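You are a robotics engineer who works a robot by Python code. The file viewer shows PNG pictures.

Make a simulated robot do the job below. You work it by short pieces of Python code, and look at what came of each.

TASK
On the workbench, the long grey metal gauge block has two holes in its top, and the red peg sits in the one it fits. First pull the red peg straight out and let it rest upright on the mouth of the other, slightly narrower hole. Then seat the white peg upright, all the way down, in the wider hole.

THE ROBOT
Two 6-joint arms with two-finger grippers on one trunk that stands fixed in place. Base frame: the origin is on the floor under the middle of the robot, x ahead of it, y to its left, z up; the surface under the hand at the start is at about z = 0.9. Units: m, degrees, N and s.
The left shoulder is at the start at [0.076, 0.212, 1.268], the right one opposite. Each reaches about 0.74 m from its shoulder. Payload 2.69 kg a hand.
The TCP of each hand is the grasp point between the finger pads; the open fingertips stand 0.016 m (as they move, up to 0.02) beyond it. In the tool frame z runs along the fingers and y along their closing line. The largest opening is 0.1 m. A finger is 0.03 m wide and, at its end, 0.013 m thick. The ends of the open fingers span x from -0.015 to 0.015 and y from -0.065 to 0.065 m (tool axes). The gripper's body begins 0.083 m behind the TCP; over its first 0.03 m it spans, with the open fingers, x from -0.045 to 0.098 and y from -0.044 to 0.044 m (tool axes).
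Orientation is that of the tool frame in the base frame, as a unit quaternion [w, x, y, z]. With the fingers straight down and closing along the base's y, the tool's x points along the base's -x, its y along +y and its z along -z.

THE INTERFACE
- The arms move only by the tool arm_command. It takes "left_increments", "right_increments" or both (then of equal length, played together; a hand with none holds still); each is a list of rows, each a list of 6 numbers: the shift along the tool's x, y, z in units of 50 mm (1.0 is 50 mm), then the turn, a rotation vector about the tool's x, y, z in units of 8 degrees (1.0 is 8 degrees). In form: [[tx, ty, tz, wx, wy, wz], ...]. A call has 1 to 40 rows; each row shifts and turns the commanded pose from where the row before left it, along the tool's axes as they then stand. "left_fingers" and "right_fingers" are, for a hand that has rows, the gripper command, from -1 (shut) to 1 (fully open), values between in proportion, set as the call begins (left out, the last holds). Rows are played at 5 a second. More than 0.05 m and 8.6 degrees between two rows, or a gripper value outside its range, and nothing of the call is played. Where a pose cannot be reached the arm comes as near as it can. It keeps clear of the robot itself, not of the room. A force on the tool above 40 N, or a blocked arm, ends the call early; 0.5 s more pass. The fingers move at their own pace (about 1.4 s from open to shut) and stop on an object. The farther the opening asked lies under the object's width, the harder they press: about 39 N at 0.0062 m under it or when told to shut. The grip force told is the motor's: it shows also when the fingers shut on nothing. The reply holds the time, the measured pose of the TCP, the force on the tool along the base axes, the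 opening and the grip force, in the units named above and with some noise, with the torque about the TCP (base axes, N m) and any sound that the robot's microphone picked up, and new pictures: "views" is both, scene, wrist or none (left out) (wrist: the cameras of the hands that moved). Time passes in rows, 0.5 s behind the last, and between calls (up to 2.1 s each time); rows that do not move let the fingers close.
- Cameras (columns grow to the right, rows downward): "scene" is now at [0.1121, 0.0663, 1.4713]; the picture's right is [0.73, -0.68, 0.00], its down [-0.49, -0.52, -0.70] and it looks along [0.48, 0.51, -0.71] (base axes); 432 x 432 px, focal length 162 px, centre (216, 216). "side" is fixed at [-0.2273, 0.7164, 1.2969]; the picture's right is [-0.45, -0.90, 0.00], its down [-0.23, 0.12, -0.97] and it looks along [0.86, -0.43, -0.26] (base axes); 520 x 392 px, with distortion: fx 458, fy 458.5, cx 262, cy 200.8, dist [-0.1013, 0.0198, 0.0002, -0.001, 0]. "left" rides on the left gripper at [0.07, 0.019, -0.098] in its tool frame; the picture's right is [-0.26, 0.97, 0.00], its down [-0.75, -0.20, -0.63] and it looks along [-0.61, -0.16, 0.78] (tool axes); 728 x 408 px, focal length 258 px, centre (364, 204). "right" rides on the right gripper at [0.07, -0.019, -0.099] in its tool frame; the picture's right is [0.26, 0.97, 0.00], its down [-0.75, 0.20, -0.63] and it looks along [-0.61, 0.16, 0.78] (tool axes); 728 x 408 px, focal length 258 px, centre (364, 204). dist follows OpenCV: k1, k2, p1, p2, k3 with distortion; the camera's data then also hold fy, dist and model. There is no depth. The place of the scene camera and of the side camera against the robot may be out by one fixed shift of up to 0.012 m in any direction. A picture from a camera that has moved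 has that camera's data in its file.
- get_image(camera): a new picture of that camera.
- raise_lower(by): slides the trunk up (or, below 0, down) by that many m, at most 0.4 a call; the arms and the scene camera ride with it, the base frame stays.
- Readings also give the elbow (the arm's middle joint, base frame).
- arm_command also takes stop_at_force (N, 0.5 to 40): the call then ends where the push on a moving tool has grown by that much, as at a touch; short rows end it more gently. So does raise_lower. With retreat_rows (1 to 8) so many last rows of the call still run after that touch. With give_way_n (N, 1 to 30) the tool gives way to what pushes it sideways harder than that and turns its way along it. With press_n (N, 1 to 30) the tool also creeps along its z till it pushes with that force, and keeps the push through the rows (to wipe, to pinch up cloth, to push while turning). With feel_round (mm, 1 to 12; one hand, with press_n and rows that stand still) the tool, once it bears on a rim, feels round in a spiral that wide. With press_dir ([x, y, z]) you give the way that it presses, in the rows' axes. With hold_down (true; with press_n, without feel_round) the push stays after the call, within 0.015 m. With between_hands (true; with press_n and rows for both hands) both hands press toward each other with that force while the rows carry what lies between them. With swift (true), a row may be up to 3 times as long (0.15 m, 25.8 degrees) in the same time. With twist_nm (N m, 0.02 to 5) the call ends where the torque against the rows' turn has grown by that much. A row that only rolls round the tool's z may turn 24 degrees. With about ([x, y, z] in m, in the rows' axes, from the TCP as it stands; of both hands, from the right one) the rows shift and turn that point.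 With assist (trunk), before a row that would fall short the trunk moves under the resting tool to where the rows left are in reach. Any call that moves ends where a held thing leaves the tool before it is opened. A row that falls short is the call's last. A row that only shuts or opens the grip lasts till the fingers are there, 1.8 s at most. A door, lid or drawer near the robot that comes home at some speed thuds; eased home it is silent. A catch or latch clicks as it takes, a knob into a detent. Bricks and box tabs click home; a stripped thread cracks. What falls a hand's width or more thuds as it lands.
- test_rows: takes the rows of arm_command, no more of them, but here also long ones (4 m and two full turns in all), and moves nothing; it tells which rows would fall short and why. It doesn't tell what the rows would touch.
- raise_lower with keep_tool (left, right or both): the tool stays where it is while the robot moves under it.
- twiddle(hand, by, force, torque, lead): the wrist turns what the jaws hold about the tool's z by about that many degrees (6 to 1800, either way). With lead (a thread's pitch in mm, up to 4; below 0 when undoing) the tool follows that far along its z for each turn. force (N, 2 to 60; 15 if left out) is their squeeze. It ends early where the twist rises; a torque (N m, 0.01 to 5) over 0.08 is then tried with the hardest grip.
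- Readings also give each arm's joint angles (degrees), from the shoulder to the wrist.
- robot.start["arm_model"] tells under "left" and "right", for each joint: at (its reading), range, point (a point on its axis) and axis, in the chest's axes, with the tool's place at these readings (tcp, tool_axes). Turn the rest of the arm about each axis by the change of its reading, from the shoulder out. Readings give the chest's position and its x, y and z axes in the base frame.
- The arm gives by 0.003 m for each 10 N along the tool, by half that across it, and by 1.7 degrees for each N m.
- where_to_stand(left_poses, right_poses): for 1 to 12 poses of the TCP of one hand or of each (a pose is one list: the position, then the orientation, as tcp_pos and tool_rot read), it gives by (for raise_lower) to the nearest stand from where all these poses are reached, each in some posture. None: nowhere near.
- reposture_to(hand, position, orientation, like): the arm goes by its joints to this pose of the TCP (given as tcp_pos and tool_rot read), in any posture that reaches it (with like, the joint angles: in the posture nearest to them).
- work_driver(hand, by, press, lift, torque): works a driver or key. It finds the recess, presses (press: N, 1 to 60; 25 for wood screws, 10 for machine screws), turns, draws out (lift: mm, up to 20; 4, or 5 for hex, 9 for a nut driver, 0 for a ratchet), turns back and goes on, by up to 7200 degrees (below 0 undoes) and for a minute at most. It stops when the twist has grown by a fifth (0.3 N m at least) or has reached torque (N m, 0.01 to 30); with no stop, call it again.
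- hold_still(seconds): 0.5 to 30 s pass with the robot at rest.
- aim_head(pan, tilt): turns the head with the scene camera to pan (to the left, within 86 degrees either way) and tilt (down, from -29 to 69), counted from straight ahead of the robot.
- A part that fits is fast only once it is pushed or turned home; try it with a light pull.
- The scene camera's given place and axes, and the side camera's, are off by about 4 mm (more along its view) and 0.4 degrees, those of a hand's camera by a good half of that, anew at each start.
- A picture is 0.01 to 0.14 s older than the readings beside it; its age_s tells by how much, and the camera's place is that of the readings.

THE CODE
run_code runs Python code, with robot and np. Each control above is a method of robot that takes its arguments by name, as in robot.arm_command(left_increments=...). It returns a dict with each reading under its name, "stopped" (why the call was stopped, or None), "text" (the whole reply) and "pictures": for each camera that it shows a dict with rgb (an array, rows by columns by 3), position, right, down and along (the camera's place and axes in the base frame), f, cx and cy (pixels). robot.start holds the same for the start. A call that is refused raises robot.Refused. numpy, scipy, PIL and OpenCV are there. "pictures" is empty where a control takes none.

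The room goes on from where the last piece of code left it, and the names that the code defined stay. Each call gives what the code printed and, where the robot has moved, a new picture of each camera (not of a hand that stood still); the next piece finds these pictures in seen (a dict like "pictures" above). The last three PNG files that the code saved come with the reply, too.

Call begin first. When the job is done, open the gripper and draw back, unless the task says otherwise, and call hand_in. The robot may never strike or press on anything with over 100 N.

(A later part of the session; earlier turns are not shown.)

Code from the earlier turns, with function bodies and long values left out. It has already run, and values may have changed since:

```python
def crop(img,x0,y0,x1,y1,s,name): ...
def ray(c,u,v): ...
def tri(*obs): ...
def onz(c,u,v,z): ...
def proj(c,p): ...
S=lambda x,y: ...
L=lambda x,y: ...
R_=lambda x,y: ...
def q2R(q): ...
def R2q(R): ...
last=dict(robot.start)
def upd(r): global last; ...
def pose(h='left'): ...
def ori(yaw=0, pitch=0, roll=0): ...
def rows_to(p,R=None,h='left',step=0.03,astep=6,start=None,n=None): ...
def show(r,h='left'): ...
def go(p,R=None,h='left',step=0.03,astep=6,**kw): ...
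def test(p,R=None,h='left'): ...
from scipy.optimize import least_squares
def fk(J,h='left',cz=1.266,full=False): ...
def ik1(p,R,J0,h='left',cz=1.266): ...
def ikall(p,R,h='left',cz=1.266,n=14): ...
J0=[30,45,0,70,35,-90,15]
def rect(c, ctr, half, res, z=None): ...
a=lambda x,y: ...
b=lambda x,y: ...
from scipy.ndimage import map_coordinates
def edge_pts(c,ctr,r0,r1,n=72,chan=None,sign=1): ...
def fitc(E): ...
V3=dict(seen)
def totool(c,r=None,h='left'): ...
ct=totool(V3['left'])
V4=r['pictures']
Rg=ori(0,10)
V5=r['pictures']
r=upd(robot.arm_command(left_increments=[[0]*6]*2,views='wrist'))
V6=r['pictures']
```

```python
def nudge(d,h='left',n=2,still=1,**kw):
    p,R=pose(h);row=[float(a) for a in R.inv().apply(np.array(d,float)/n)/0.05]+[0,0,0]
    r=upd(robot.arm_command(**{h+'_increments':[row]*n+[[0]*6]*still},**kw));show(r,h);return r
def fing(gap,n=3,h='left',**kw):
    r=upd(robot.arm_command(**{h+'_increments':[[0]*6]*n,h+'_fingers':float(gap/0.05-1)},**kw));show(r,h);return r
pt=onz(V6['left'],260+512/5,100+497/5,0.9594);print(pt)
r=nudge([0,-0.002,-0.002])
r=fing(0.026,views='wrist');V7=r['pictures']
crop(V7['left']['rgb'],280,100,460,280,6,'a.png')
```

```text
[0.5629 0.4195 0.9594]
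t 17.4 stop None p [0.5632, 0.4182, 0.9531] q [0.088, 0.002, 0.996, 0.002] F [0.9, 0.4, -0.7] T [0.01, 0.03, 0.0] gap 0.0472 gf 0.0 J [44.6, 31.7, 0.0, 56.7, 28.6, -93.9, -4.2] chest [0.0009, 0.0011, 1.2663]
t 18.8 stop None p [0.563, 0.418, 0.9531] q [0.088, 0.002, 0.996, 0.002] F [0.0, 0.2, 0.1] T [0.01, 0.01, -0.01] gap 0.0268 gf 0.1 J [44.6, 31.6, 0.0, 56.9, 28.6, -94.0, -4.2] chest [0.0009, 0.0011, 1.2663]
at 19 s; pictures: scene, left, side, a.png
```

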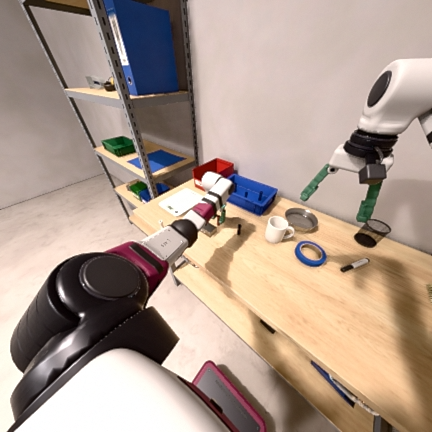

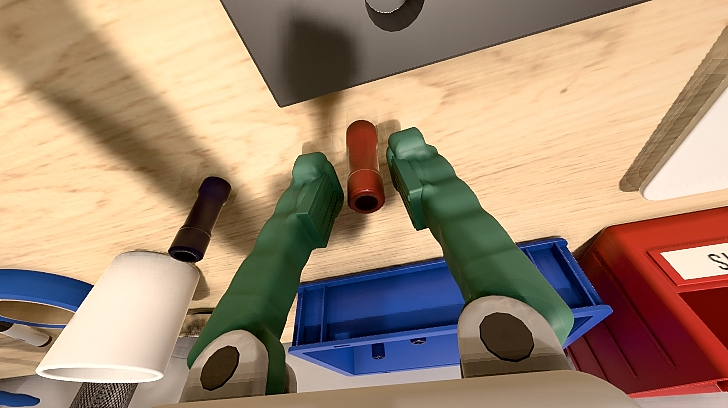

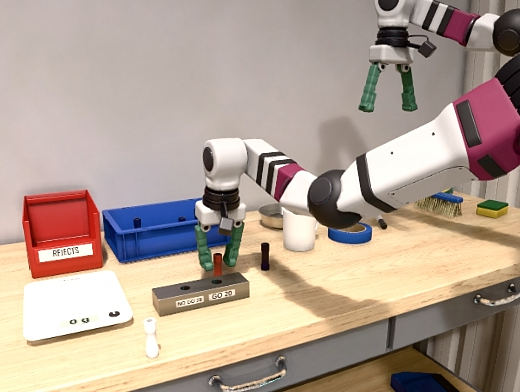

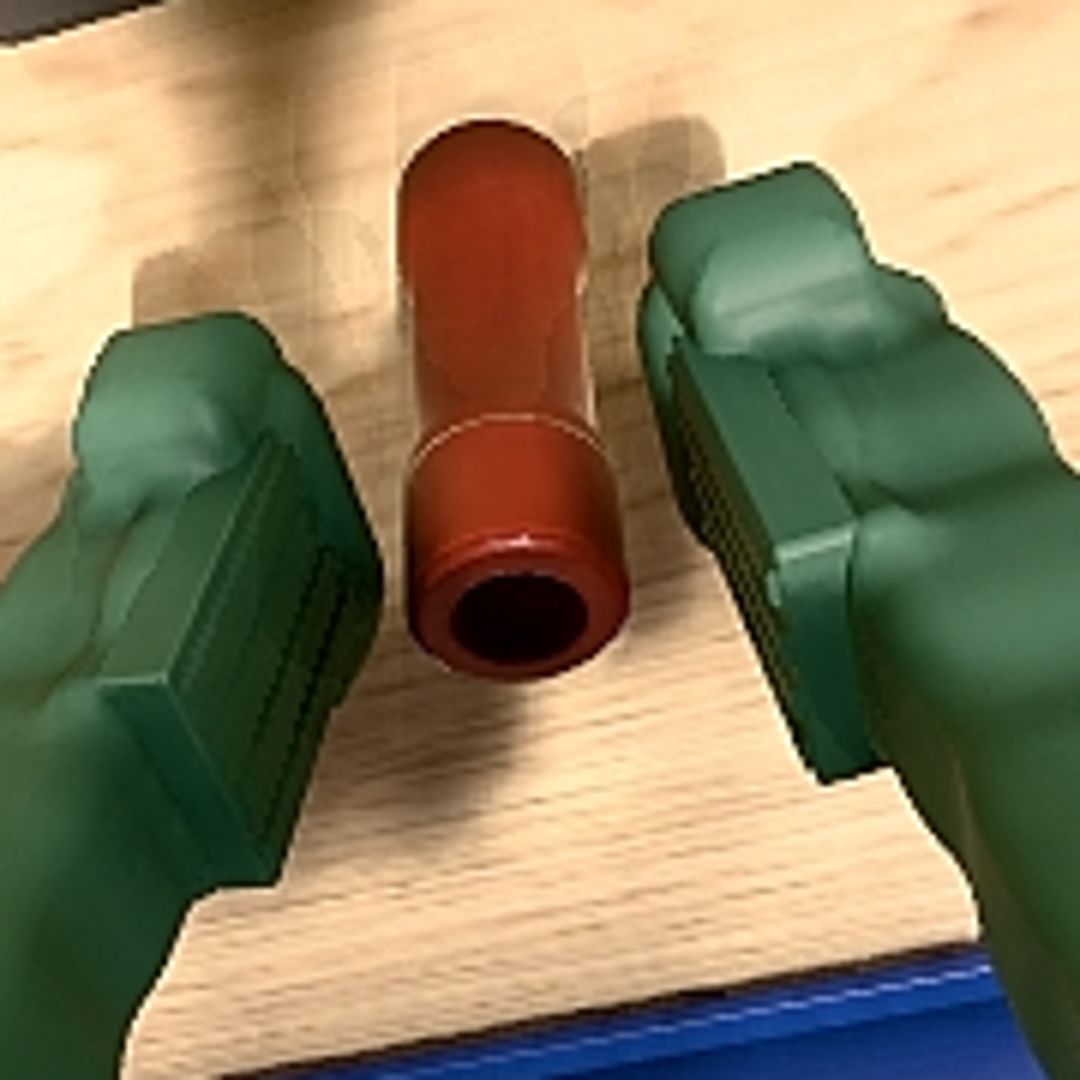

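```python
r=nudge([0,0.0008,0])
r=fing(0.021)
r=fing(0.013,n=4,views='wrist');V8=r['pictures'];print(r['text'])
crop(V8['left']['rgb'],280,100,460,280,6,'a.png')
```

```text
t 19.5 stop None p [0.563, 0.4178, 0.9531] q [0.088, 0.002, 0.996, 0.002] F [0.1, -0.6, -0.5] T [0.0, 0.02, 0.01] gap 0.0268 gf 0.1 J [44.6, 31.6, 0.0, 57.0, 28.6, -94.0, -4.2] chest [0.0009, 0.0011, 1.2663]
t 20.7 stop None p [0.5633, 0.4182, 0.9535] q [0.087, 0.002, 0.996, 0.001] F [0.2, 1.1, -0.1] T [0.02, 0.04, 0.0] gap 0.021 gf 0.0 J [44.7, 31.7, 0.0, 56.7, 28.6, -94.0, -4.2] chest [0.0009, 0.0011, 1.2663]
t 22.3 stop None p [0.5629, 0.4179, 0.953] q [0.087, 0.002, 0.996, 0.001] F [0.0, 0.4, 0.4] T [0.0, -0.02, 0.01] gap 0.0181 gf 23.4 J [44.6, 31.6, 0.0, 56.8, 28.6, -94.0, -4.2] chest [0.0008, 0.0011, 1.2663]
time_s: 22.3
left_tcp_pos: [0.5629, 0.4179, 0.953]
left_tool_rot: [0.087, 0.002, 0.996, 0.001]
left_wrist_force: [0.0, 0.4, 0.4]
left_mean force: [0.02, -0.06, 0.1]
left_torque: [0.0, -0.02, 0.01]
left_finger_gap: 0.0181
left_finger_force: 23.4
left_joint angles: [44.6, 31.6, 0.0, 56.8, 28.6, -94.0, -4.2]
left_elbow: [0.2987, 0.3323, 1.1241]
right_tcp_pos: [0.5256, 0.0453, 1.2432]
right_tool_rot: [0.001, 0.0, 1.0, 0.0]
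right_wrist_force: [0.8, 0.4, -0.4]
right_mean force: [-0.06, 0.06, 0.03]
right_torque: [-0.02, -0.03, 0.0]
right_finger_gap: 0.0997
right_finger_force: 0.0
right_joint angles: [110.1, 1.5, 0.0, 8.9, -156.2, 111.9, -154.8]
right_elbow: [0.338, -0.0943, 1.3837]
left joints allow a turn about the tool's z of: [160.0, -170.0]
trunk travel left (down, up): [-0.825, 0.115]
chest position: [0.0008, 0.0011, 1.2663]
chest axes: [[1.0, 0.0, -0.0002], [0.0, 1.0, -0.0002], [0.0002, 0.0002, 1.0]]
head pan, tilt: [40.1, 42.1]
at 22 s; pictures: scene, left, side, a.png
```

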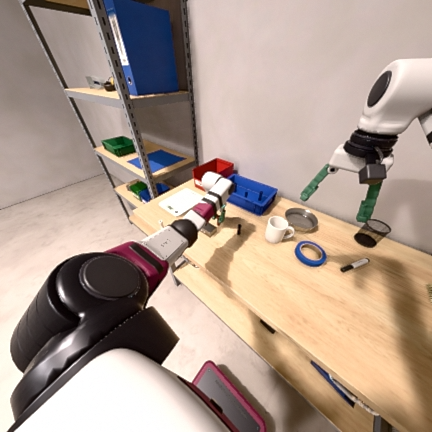

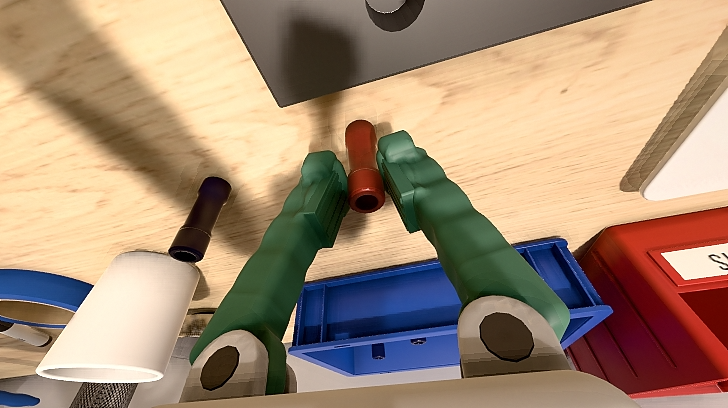

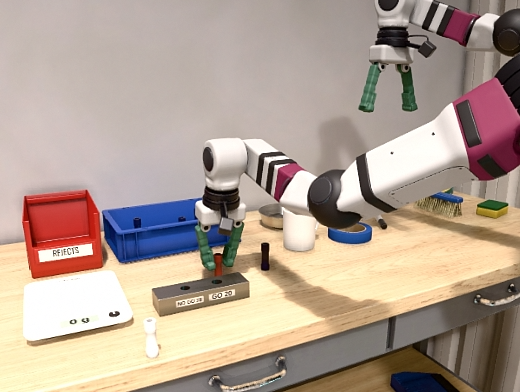

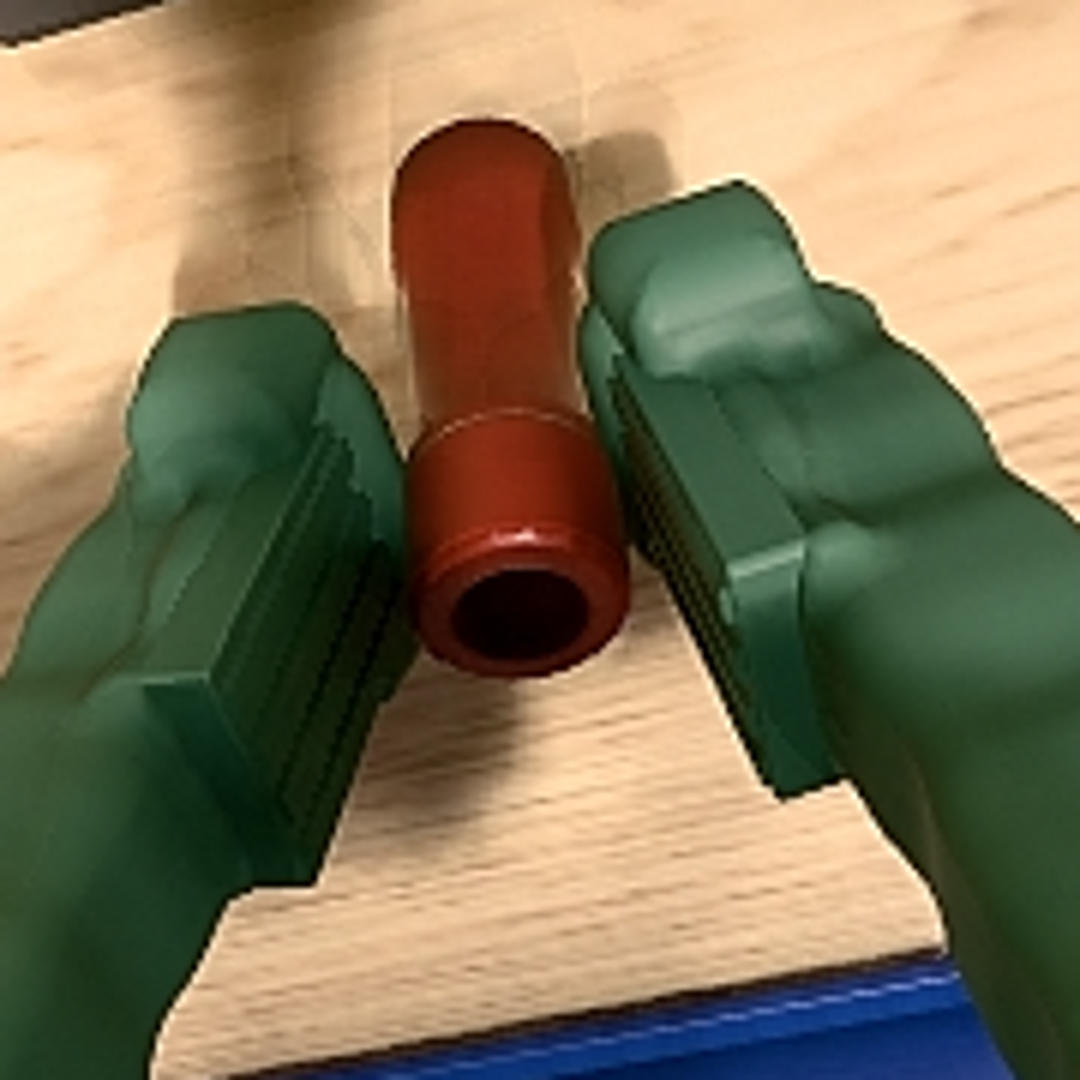

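```python
G0=dict(last)
redch=lambda im:-(im[...,1]+im[...,2])/2
def foot_fit(c,ctr,r=0.0093,chan=None,sign=1,span=70,r0=0.007,r1=0.012):
    img=np.asarray(c['rgb']).astype(float);g=img[...,1] if chan is None else chan(img)
    ctr=np.array(ctr,float)
    for it in range(3):
        a0=np.arctan2(*(np.array(c['position'])-ctr)[1::-1]);E=[];rr=np.arange(r0,r1,0.00005)
        for t in a0+np.radians(np.linspace(-span,span,41)):
            Q=ctr+rr[:,None]*np.array([np.cos(t),np.sin(t),0])
            q=Q-np.array(c['position']);z=q@c['along'];u=c['cx']+c['f']*(q@c['right'])/z;v=c['cy']+c['f']*(q@c['down'])/z
            s=map_coordinates(g,[v-0.5,u-0.5],order=3);d=sign*np.gradient(s);k=d.argmax();E.append(Q[k][:2])
        E=np.array(E)
        s=least_squares(lambda x:np.hypot(E[:,0]-x[0],E[:,1]-x[1])-(x[2] if r is None else r),[ctr[0],ctr[1],0.009],loss='soft_l1',f_scale=0.0002)
        ctr[:2]=s.x[:2]
    return ctr,(s.x[2] if r is None else r),np.median(np.abs(s.fun))
for V in (V3,V4,V5,V6,V7,V8):
    print(foot_fit(V['left'],[0.564,0.4195,0.900],r=None),foot_fit(V['left'],[0.564,0.4195,0.900])[0])
p,R=pose()
r=go(p+[0,0,0.065],step=0.008,stop_at_force=8)
test([0.497,0.507,1.02],Rg)
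r=go([0.497,0.507,1.02],Rg,step=0.012)
r=upd(robot.arm_command(left_increments=[[0]*6]*2,views='wrist'));show(r)
V9=r['pictures']
crop(V9['left']['rgb'],280,60,460,240,6,'a.png')
```

```text
(array([0.567 , 0.4186, 0.9   ]), np.float64(0.009518684693334447), np.float64(3.6337219348193256e-05)) [0.5669 0.4188 0.9   ]
(array([0.5657, 0.42  , 0.9   ]), np.float64(0.009303482445804407), np.float64(4.4731701471949215e-05)) [0.5657 0.42   0.9   ]
(array([0.5664, 0.4198, 0.9   ]), np.float64(0.009323004665556663), np.float64(2.730655686702596e-05)) [0.5663 0.4198 0.9   ]
(array([0.5655, 0.4189, 0.9   ]), np.float64(0.00927479550298472), np.float64(4.732664864315339e-05)) [0.5655 0.4189 0.9   ]
(array([0.5652, 0.4194, 0.9   ]), np.float64(0.009295183950642301), np.float64(4.824511711455995e-05)) [0.5652 0.4194 0.9   ]
(array([0.5646, 0.4187, 0.9   ]), np.float64(0.009235292708221007), np.float64(4.797069480353029e-05)) [0.5647 0.4187 0.9   ]
t 25.4 stop None p [0.5636, 0.4189, 1.0174] q [0.087, 0.002, 0.996, 0.001] F [0.3, 0.3, 0.5] T [-0.02, 0.0, 0.0] gap 0.0181 gf 23.0 J [47.7, 35.3, 0.0, 64.7, 32.0, -104.6, -0.9] chest [0.0007, 0.0012, 1.2663]
every row is in reach
t 27.9 stop None p [0.4964, 0.5069, 1.021] q [0.087, 0.001, 0.996, 0.001] F [-0.4, -0.2, 0.4] T [-0.01, 0.03, 0.02] gap 0.0181 gf 23.3 J [35.5, 51.1, 0.0, 73.2, 48.0, -103.1, -3.1] chest [0.0006, 0.0014, 1.2663]
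t 28.4 stop None p [0.4983, 0.5064, 1.0207] q [0.087, 0.002, 0.996, 0.001] F [0.0, -0.2, 0.0] T [-0.02, -0.03, 0.01] gap 0.0181 gf 23.0 J [35.5, 51.2, 0.0, 73.2, 48.1, -103.1, -3.1] chest [0.0007, 0.0013, 1.2663]
at 28 s; pictures: scene, left, side, a.png
```

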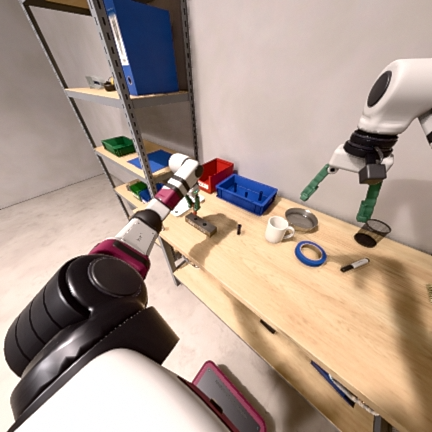

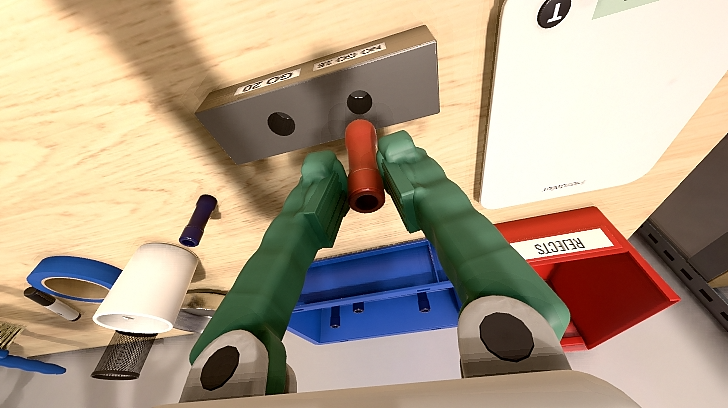

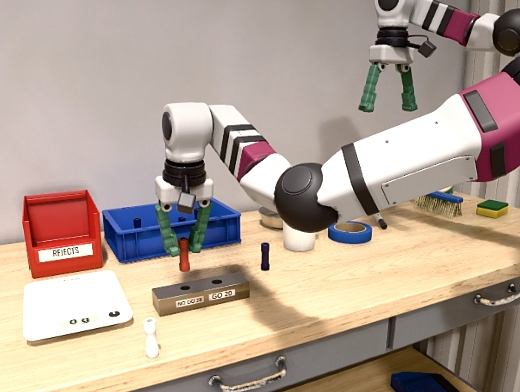

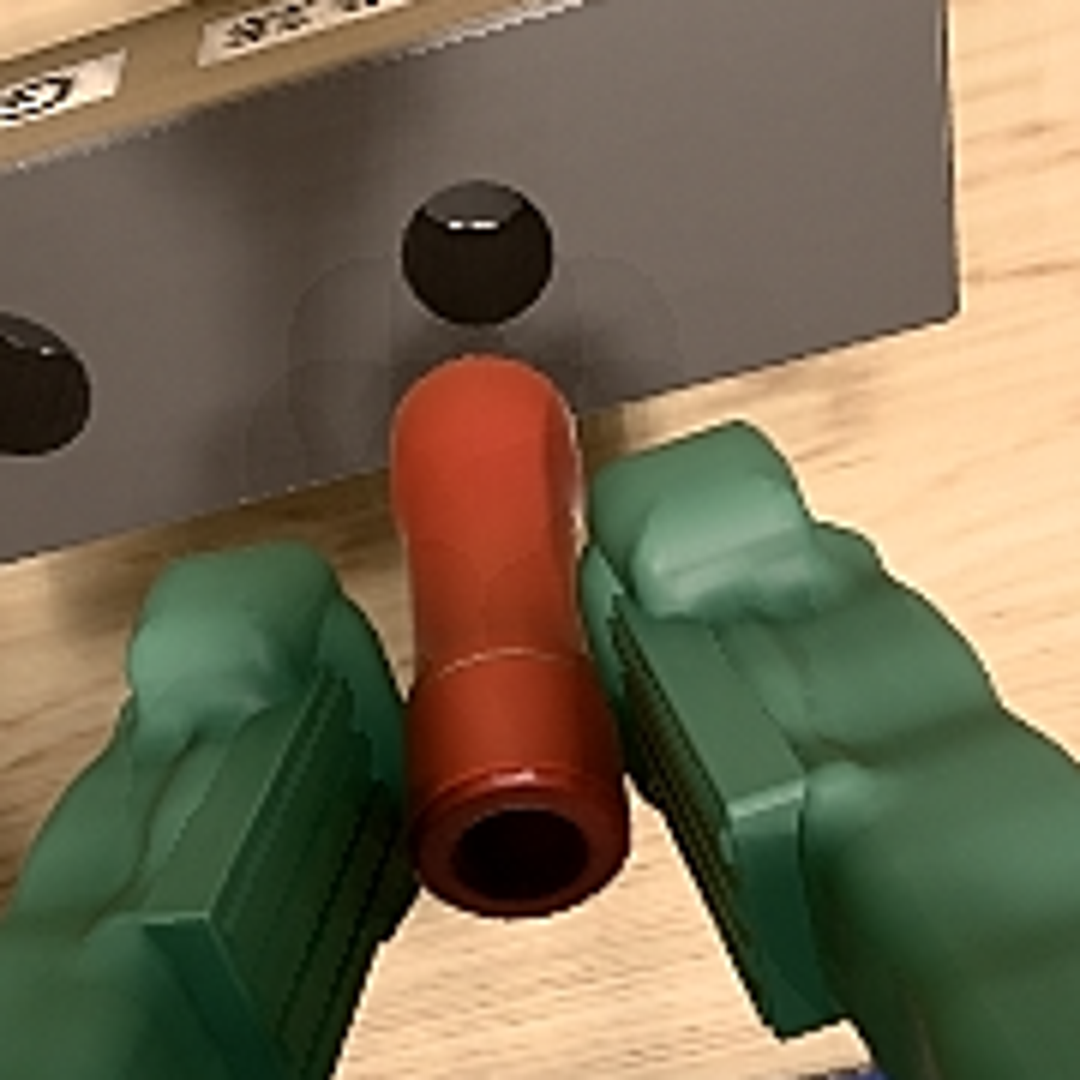

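```python
rch=lambda im:im[...,0]
def bore(c,ctr,chan=rch):
    ctr=np.array(ctr,float)
    for i in range(3):
        x,e=fitc(edge_pts(c,ctr,0.003,0.007,chan=chan));ctr[:2]=x[:2]
    return ctr,x[2],e
for V in (V5,V6,V7,V8):
    t_=bore(V['left'],[0.5635,0.4195,0.9594]);f_=foot_fit(V['left'],[0.564,0.4195,0.900])[0];print(t_,t_[0]-f_)
def holes(c,z=0.9325,which=('GO','NOGO')):
    out={}
    for hn,ctr in [('GO',[0.4973,0.4479,z]),('NOGO',[0.4974,0.5082,z])]:
        if hn not in which: continue
        ctr=np.array(ctr)
        for i in range(2):
            x,e=fitc(edge_pts(c,ctr,0.007,0.012));ctr[:2]=x[:2]
        out[hn]=ctr;print(hn,ctr,round(x[2]*2000,2),round(e*1000,2))
    return out
H=holes(V9['left'])
p,R=pose();dz=p[2]-0.953
rg=lambda im:im[...,0]-im[...,1]
f_=foot_fit(V9['left'],[p[0]+0.002,p[1]+0.001,0.9+dz],chan=rch,sign=-1);print(f_)
t_=bore(V9['left'],[p[0],p[1]+0.001,0.9594+dz]);print(t_,t_[0]-f_[0], 'foot-tcp',f_[0]-p)
```

```text
(array([0.565 , 0.4201, 0.9594]), np.float64(0.0053244878883510795), np.float64(6.561514277647531e-05)) [-0.0014  0.0003  0.0594]
(array([0.5635, 0.4194, 0.9594]), np.float64(0.005290863275693396), np.float64(6.053336315235778e-05)) [-0.002   0.0005  0.0594]
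(array([0.564 , 0.4202, 0.9594]), np.float64(0.006034606096852782), np.float64(0.00044084009479406503)) [-0.0012  0.0008  0.0594]
(array([0.5636, 0.4203, 0.9594]), np.float64(0.00613792757333863), np.float64(0.0003470331069451824)) [-0.0011  0.0016  0.0594]
GO [0.4975 0.4461 0.9325] 19.72 0.05
NOGO [0.4975 0.5061 0.9325] 17.72 0.06
(array([0.4987, 0.5051, 0.9677]), 0.0093, np.float64(5.558352987837002e-05))
(array([0.4983, 0.5064, 1.0271]), np.float64(0.006230493776146171), np.float64(0.0002869964778921619)) [-0.0004  0.0013  0.0594] foot-tcp [ 0.0004 -0.0013 -0.053 ]
at 28 s; pictures: none, as the robot has not moved
```

```python
print(totool(V8['left'],G0)['position'],totool(V8['left'],G0)['along'])
print(totool(V9['left'])['position'],totool(V9['left'])['along'])
for i in range(4):
    r=upd(robot.arm_command(left_increments=[[0]*6],views='wrist'));c=r['pictures']['left']
    print(r['left_tcp_pos'],r['left_tool_rot'],c['position'],c['along'],totool(c)['position'])
    H=holes(c);p,R=pose();dz=p[2]-0.953
    print(foot_fit(c,[p[0]+0.002,p[1]+0.001,0.9+dz],chan=rch,sign=-1))
```

```text
[ 0.0707  0.0198 -0.0977] [-0.6086 -0.1625  0.7767]
[ 0.0717  0.018  -0.0985] [-0.607  -0.1638  0.7775]
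[0.4985, 0.5062, 1.0208] [0.087, 0.002, 0.996, 0.001] [0.4109 0.5244 1.1053] [ 0.732  -0.1648 -0.6611] [ 0.0717  0.0181 -0.0984]
GO [0.4975 0.4461 0.9325] 19.67 0.06
NOGO [0.4975 0.5061 0.9325] 17.73 0.05
(array([0.4988, 0.505 , 0.9678]), 0.0093, np.float64(5.552388383851803e-05))
[0.4984, 0.5063, 1.0208] [0.087, 0.002, 0.996, 0.001] [0.4108 0.5245 1.1053] [ 0.732  -0.1649 -0.661 ] [ 0.0717  0.0181 -0.0984]
GO [0.4974 0.4462 0.9325] 19.71 0.05
NOGO [0.4974 0.5061 0.9325] 17.72 0.05
(array([0.4988, 0.5051, 0.9678]), 0.0093, np.float64(5.3378095541902273e-05))
[0.4985, 0.5063, 1.0207] [0.087, 0.002, 0.996, 0.001] [0.4108 0.5244 1.1053] [ 0.732  -0.1649 -0.661 ] [ 0.0718  0.018  -0.0985]
GO [0.4974 0.4461 0.9325] 19.66 0.07
NOGO [0.4974 0.5061 0.9325] 17.75 0.04
(array([0.4988, 0.505 , 0.9677]), 0.0093, np.float64(5.3923540613905196e-05))
[0.4984, 0.5063, 1.0207] [0.087, 0.002, 0.996, 0.001] [0.4108 0.5244 1.1053] [ 0.732  -0.1649 -0.661 ] [ 0.0717  0.018  -0.0985]
GO [0.4975 0.4461 0.9325] 19.67 0.06
NOGO [0.4975 0.5061 0.9325] 17.74 0.05
(array([0.4988, 0.505 , 0.9677]), 0.0093, np.float64(5.1007822056305455e-05))
at 30 s; pictures: scene, side
```

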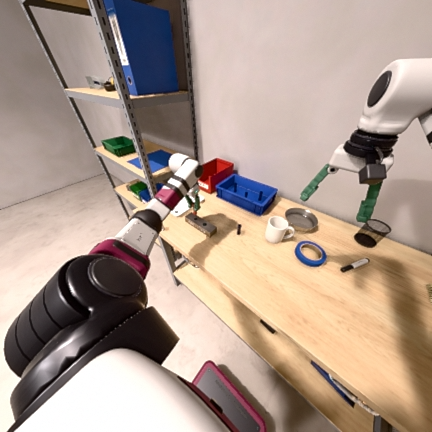

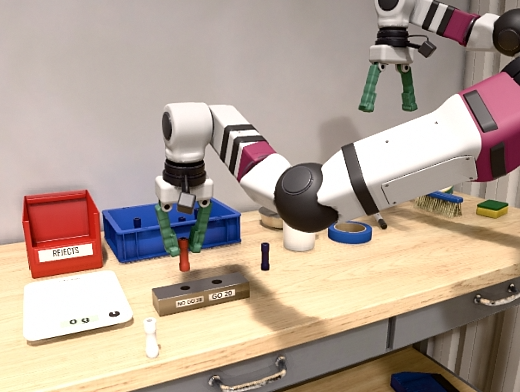

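```python
def camco(c,p): 
    q=np.array(p)-np.array(c['position']);return np.array([q@c['right'],q@c['down'],q@c['along']])
def fromcam(c,q): return np.array(c['position'])+q[0]*np.array(c['right'])+q[1]*np.array(c['down'])+q[2]*np.array(c['along'])
FOOTC=camco(V8['left'],[0.5647,0.4187,0.900])
def meas(c):
    f0=fromcam(c,FOOTC);f_=foot_fit(c,f0,chan=rch,sign=-1,span=60)
    H=holes(c,which=('GO',));tgt=H['GO']+[0,0.060,0]
    print('foot pred',f0,'fit',f_[0],round(f_[2]*1000,2),'foot-hole',(f_[0]-tgt)*1000)
    return f_[0]-tgt
meas(V9['left'])
def turn(axis_deg,about=None,d=(0,0,0),n=2,h='left',still=1,**kw):
    p,R=pose(h);w=R.inv().apply(np.array(axis_deg,float))/8/n;t=R.inv().apply(np.array(d,float))/0.05/n
    if about is not None: kw['about']=[float(a) for a in R.inv().apply(np.array(about)-p)]
    r=upd(robot.arm_command(**{h+'_increments':[[float(a) for a in list(t)+list(w)]]*n+[[0]*6]*still},**kw));show(r,h);return r
r=turn([0.7,0,0],about=fromcam(V9['left'],FOOTC))
r=nudge([-0.0005,0.001,-0.030],n=6,still=2,stop_at_force=4,views='wrist')
V10=r['pictures'];meas(V10['left'])
crop(V10['left']['rgb'],240,70,440,220,6,'a.png')
```

```text
GO [0.4975 0.4461 0.9325] 19.72 0.05
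foot pred [0.4987 0.5051 0.9682] fit [0.4985 0.5051 0.9682] 0.05 foot-hole [ 0.9863 -0.9468 35.6586]
t 30.3 stop None p [0.4979, 0.5059, 1.0205] q [0.088, 0.003, 0.996, 0.007] F [-0.6, 0.3, 0.2] T [0.01, 0.02, -0.01] gap 0.0181 gf 23.0 J [35.1, 51.0, 0.0, 74.2, 47.3, -103.2, -2.7] chest [0.0009, 0.0012, 1.2663]
t 32.1 stop None p [0.4968, 0.5076, 0.9915] q [0.087, 0.003, 0.996, 0.006] F [0.2, -0.2, 0.2] T [0.01, -0.02, 0.0] gap 0.0181 gf 23.0 J [33.4, 48.7, 0.0, 71.4, 45.1, -99.3, -4.7] chest [0.0009, 0.0012, 1.2663]
GO [0.4991 0.4474 0.9325] 19.76 0.08
foot pred [0.499  0.5081 0.9389] fit [0.4988 0.5081 0.9389] 0.05 foot-hole [-0.2425  0.6633  6.3746]
at 32 s; pictures: scene, left, side, a.png
```

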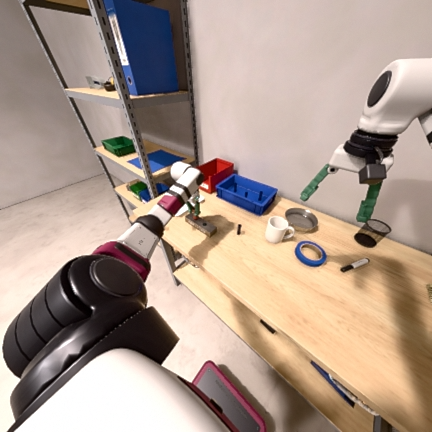

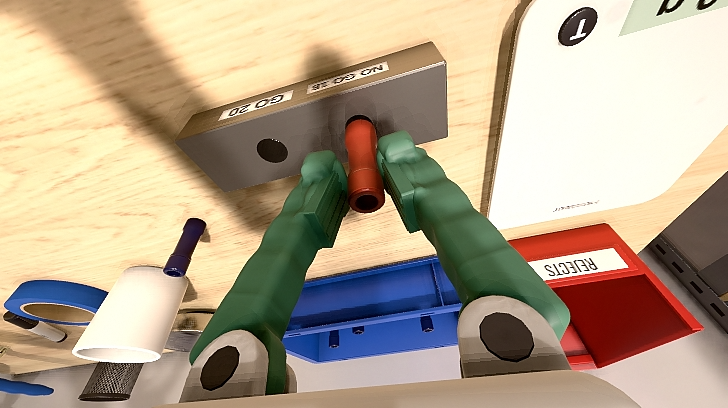

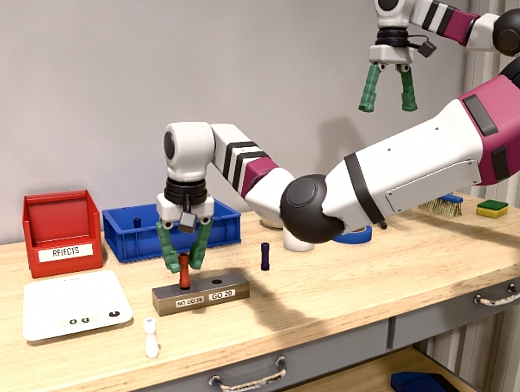

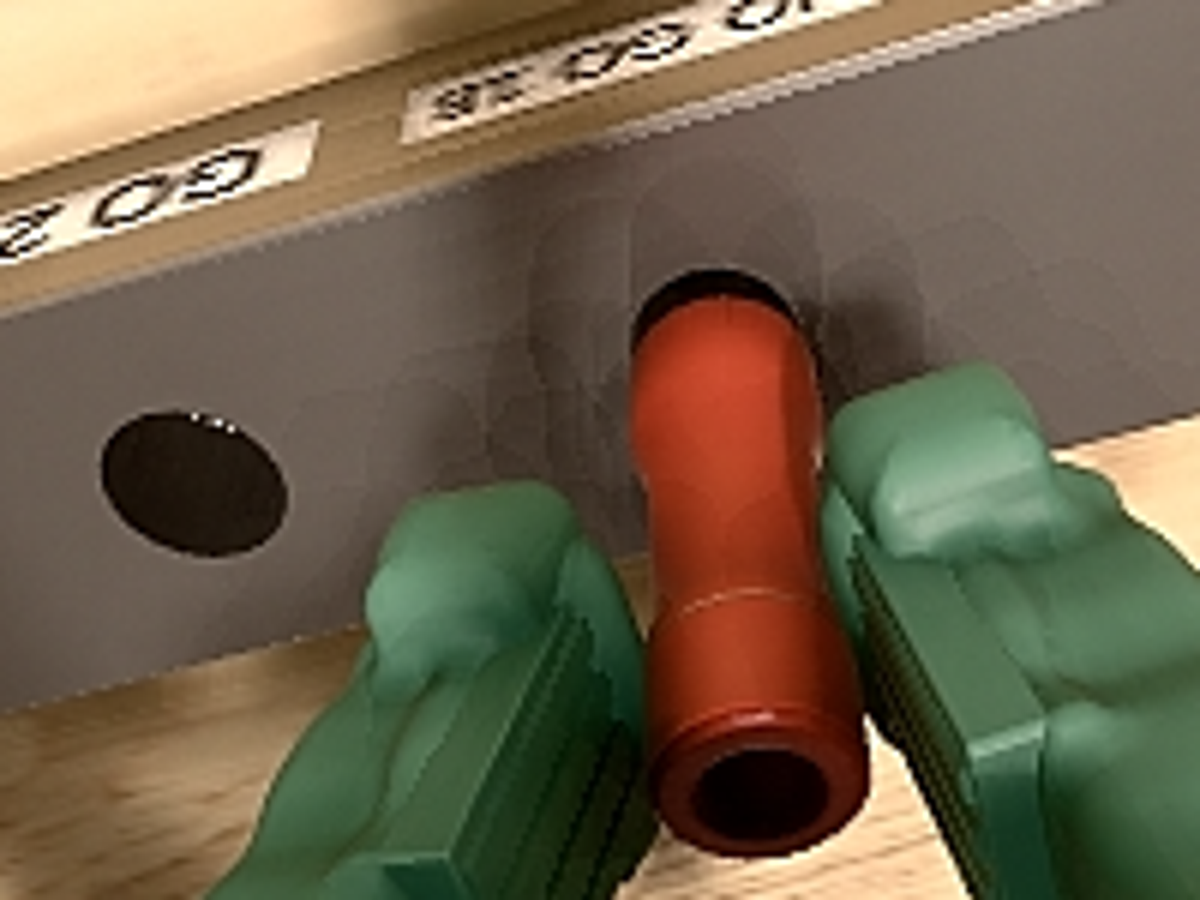

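```python
r=nudge([0.0007,-0.0004,-0.003],n=3,still=2,stop_at_force=3,views='wrist')
meas(r['pictures']['left'])
r=nudge([0,0,-0.006],n=12,still=0,stop_at_force=2.5,views='wrist');print(r['text'][:400])
r=upd(robot.hold_still(seconds=0.6));show(r);print(r['left_mean force'])
V11=robot.get_image(camera='left')['pictures'];meas(V11['left'])
crop(V11['left']['rgb'],300,90,420,220,8,'a.png')
s=robot.get_image(camera='side')['pictures']['side'];crop(s['rgb'],140,220,260,320,9,'b.png')
```

```text
t 33.3 stop None p [0.4974, 0.5075, 0.9881] q [0.087, 0.003, 0.996, 0.006] F [-0.7, 1.1, 0.6] T [-0.01, 0.03, 0.01] gap 0.0181 gf 23.5 J [33.4, 48.3, 0.0, 70.9, 44.7, -98.8, -4.9] chest [0.0009, 0.0012, 1.2663]
GO [0.4976 0.4476 0.9325] 19.78 0.07
foot pred [0.4979 0.5079 0.9358] fit [0.4978 0.5079 0.9358] 0.05 foot-hole [0.1696 0.2953 3.2763]
t 35.3 stop stopped in row 7 (left hand): the force on the tool changed by as much as was asked; the commanded pose now lies on the row's line, as far along as the tool got p [0.4978, 0.5059, 0.9865] q [0.087, 0.003, 0.996, 0.006] F [-1.1, 0.2, 0.2] T [0.01, 0.0, 0.0] gap 0.0181 gf 23.1 J [33.3, 48.0, 0.0, 71.0, 44.5, -98.7, -4.9] chest [0.0007, 0.001, 1.2663]
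time_s: 35.3
left_tcp_pos: [0.4978, 0.5059, 0.9865]
left_tool_rot: [0.087, 0.003, 0.996, 0.006]
left_wrist_force: [-1.1, 0.2, 0.2]
left_torque: [0.01, 0.0, 0.0]
left_finger_gap: 0.0181
left_finger_force: 23.1
left_joint angles: [33.3, 48.0, 0.0, 71.0, 44.5, -98.7, -4.9]
left_elbow: [0.238, 0.409, 1.1302]
right_tcp_pos: [0.5254, 0.0451, 1.2433]
right_tool_rot: [0.001, 0.0, 1.0, 0.0]
right_wrist_for
t 35.9 stop None p [0.4978, 0.506, 0.9865] q [0.087, 0.003, 0.996, 0.006] F [-0.7, -0.3, 0.7] T [-0.01, 0.01, 0.0] gap 0.0181 gf 23.4 J [33.3, 48.1, 0.0, 70.9, 44.5, -98.7, -4.9] chest [0.0007, 0.001, 1.2663]
[0.09, 0.17, 0.68]
GO [0.4989 0.4478 0.9325] 19.81 0.06
foot pred [0.4994 0.5068 0.9345] fit [0.4994 0.5072 0.9345] 0.19 foot-hole [ 0.5323 -0.5637  2.0199]
at 36 s; pictures: scene, left, side, a.png, b.png
```

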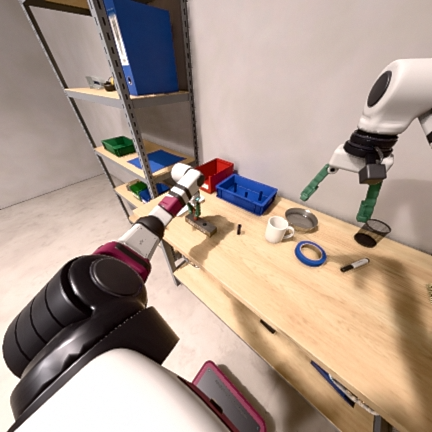

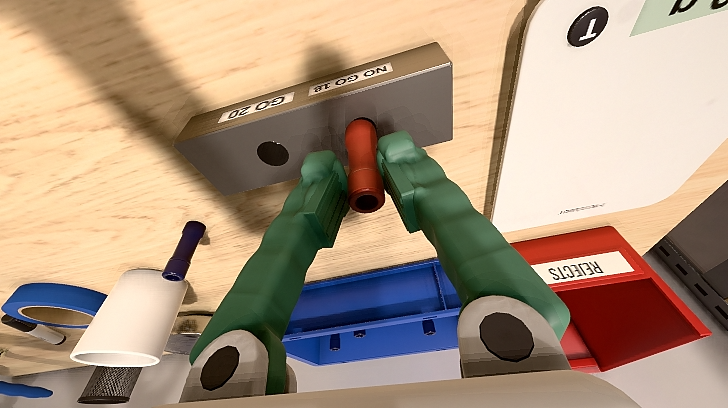

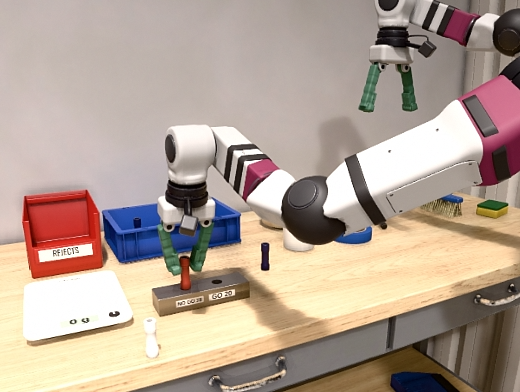

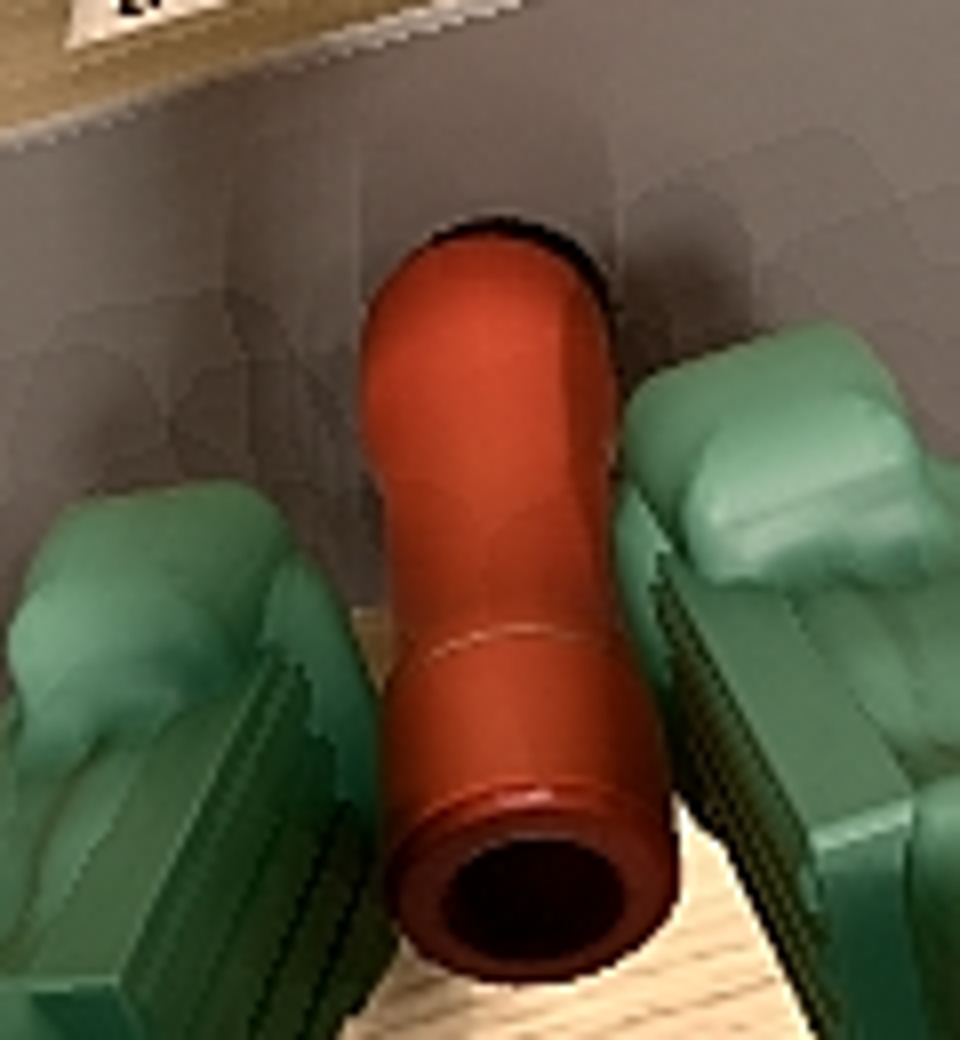

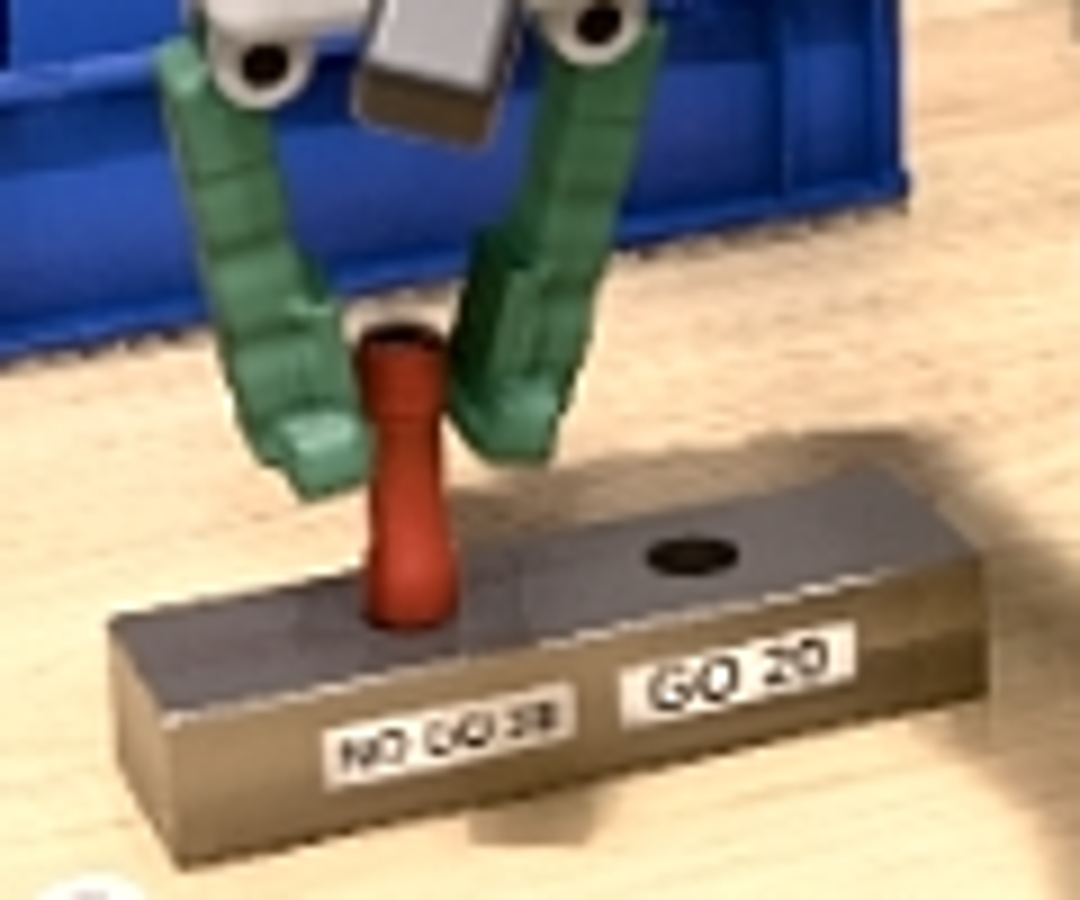

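```python
FOOTC2=None
c=V11['left'];f0=fromcam(c,FOOTC)
# foot re-scaled along its ray so that it lies on the hole plane at contact
FOOTC2=FOOTC*((c['position'][2]-0.9325)/(c['position'][2]-f0[2]))
def meas2(c):
    f0=fromcam(c,FOOTC2);H=holes(c,which=('GO',));tgt=H['GO']+[0,0.060,0]
    d=(f0-tgt)*1000-[0.7,0,0];print('foot-hole mm',d);return d/1000
meas2(c)
r=nudge([0,0,0.003],n=2,still=1)
r=nudge([-0.001,0.0013,0],n=2,still=2,views='wrist');meas2(r['pictures']['left'])
crop(r['pictures']['left']['rgb'],320,100,400,160,10,'a.png')
```

```text
GO [0.4989 0.4478 0.9325] 19.81 0.06
foot-hole mm [ 1.0739 -1.2009  0.    ]
t 36.8 stop None p [0.4979, 0.5061, 0.9893] q [0.088, 0.003, 0.996, 0.007] F [-0.1, 0.0, -0.2] T [-0.02, 0.01, -0.02] gap 0.0181 gf 22.8 J [33.4, 48.3, 0.0, 71.5, 44.7, -99.1, -4.6] chest [0.0009, 0.0012, 1.2663]
t 37.8 stop None p [0.4948, 0.5071, 0.9905] q [0.088, 0.003, 0.996, 0.007] F [-0.3, 0.3, -0.2] T [0.02, 0.01, 0.02] gap 0.0181 gf 23.2 J [33.1, 48.6, 0.0, 71.6, 45.1, -99.1, -4.6] chest [0.0009, 0.0012, 1.2663]
GO [0.4977 0.4477 0.9325] 19.74 0.07
foot-hole mm [0.3747 0.1172 2.2142]
at 38 s; pictures: scene, left, side, a.png
```

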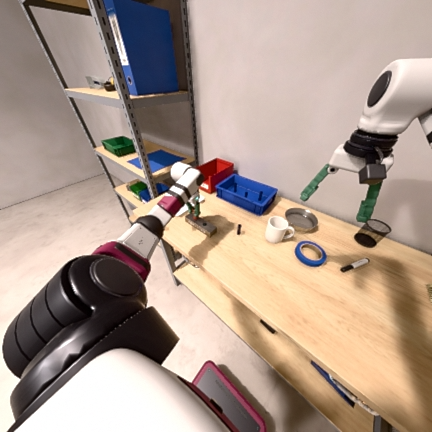

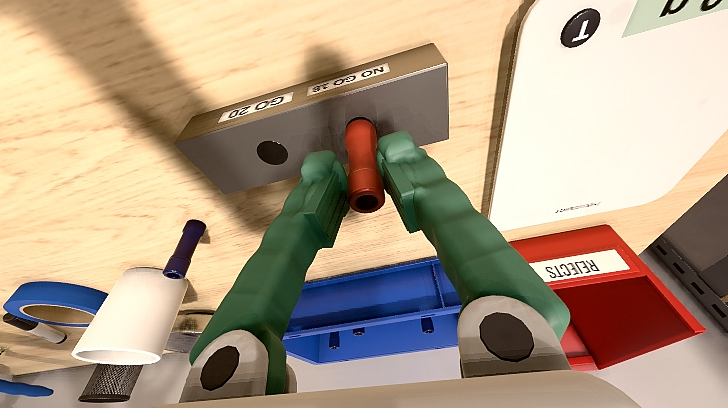

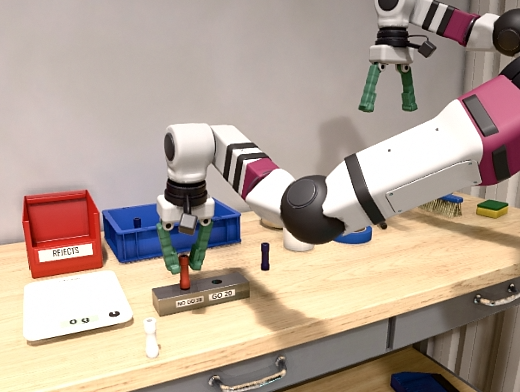

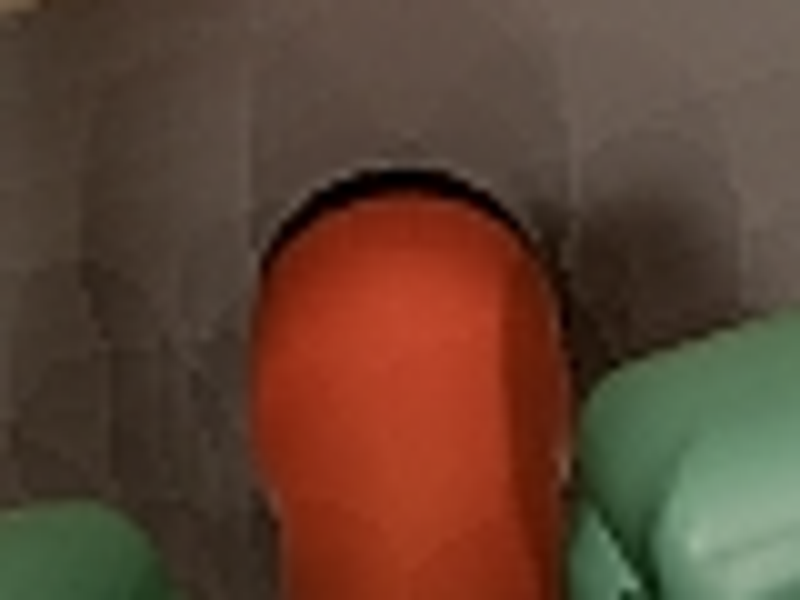

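```python
r=nudge([-0.0002,0,-0.006],n=12,still=0,stop_at_force=2.5)
r=upd(robot.hold_still(seconds=0.6));show(r);print(r['left_mean force'])
V12=robot.get_image(camera='left')['pictures'];meas2(V12['left'])
crop(V12['left']['rgb'],300,90,420,220,8,'a.png')
s=robot.get_image(camera='side')['pictures']['side'];crop(s['rgb'],140,220,260,320,9,'b.png')
```

```text
t 40.1 stop stopped in row 9 (left hand): the force on the tool changed by as much as was asked; the commanded pose now lies on the row's line, as far along as the tool got p [0.4969, 0.5089, 0.9866] q [0.087, 0.003, 0.996, 0.006] F [-0.2, -1.0, 0.2] T [-0.01, 0.01, -0.03] gap 0.0181 gf 22.9 J [33.3, 48.3, 0.0, 70.6, 44.7, -98.5, -5.2] chest [0.0007, 0.001, 1.2663]
t 40.7 stop None p [0.4974, 0.5073, 0.9847] q [0.087, 0.003, 0.996, 0.006] F [-0.7, -0.1, 0.7] T [0.06, 0.01, -0.02] gap 0.0181 gf 23.3 J [33.4, 48.2, 0.0, 70.5, 44.5, -98.5, -5.2] chest [0.0007, 0.0011, 1.2663]
[-0.4, 0.07, 0.37]
GO [0.4975 0.4467 0.9325] 19.58 0.07
foot-hole mm [ 1.8178 -0.1496 -1.4752]
at 41 s; pictures: scene, left, side, a.png, b.png
```

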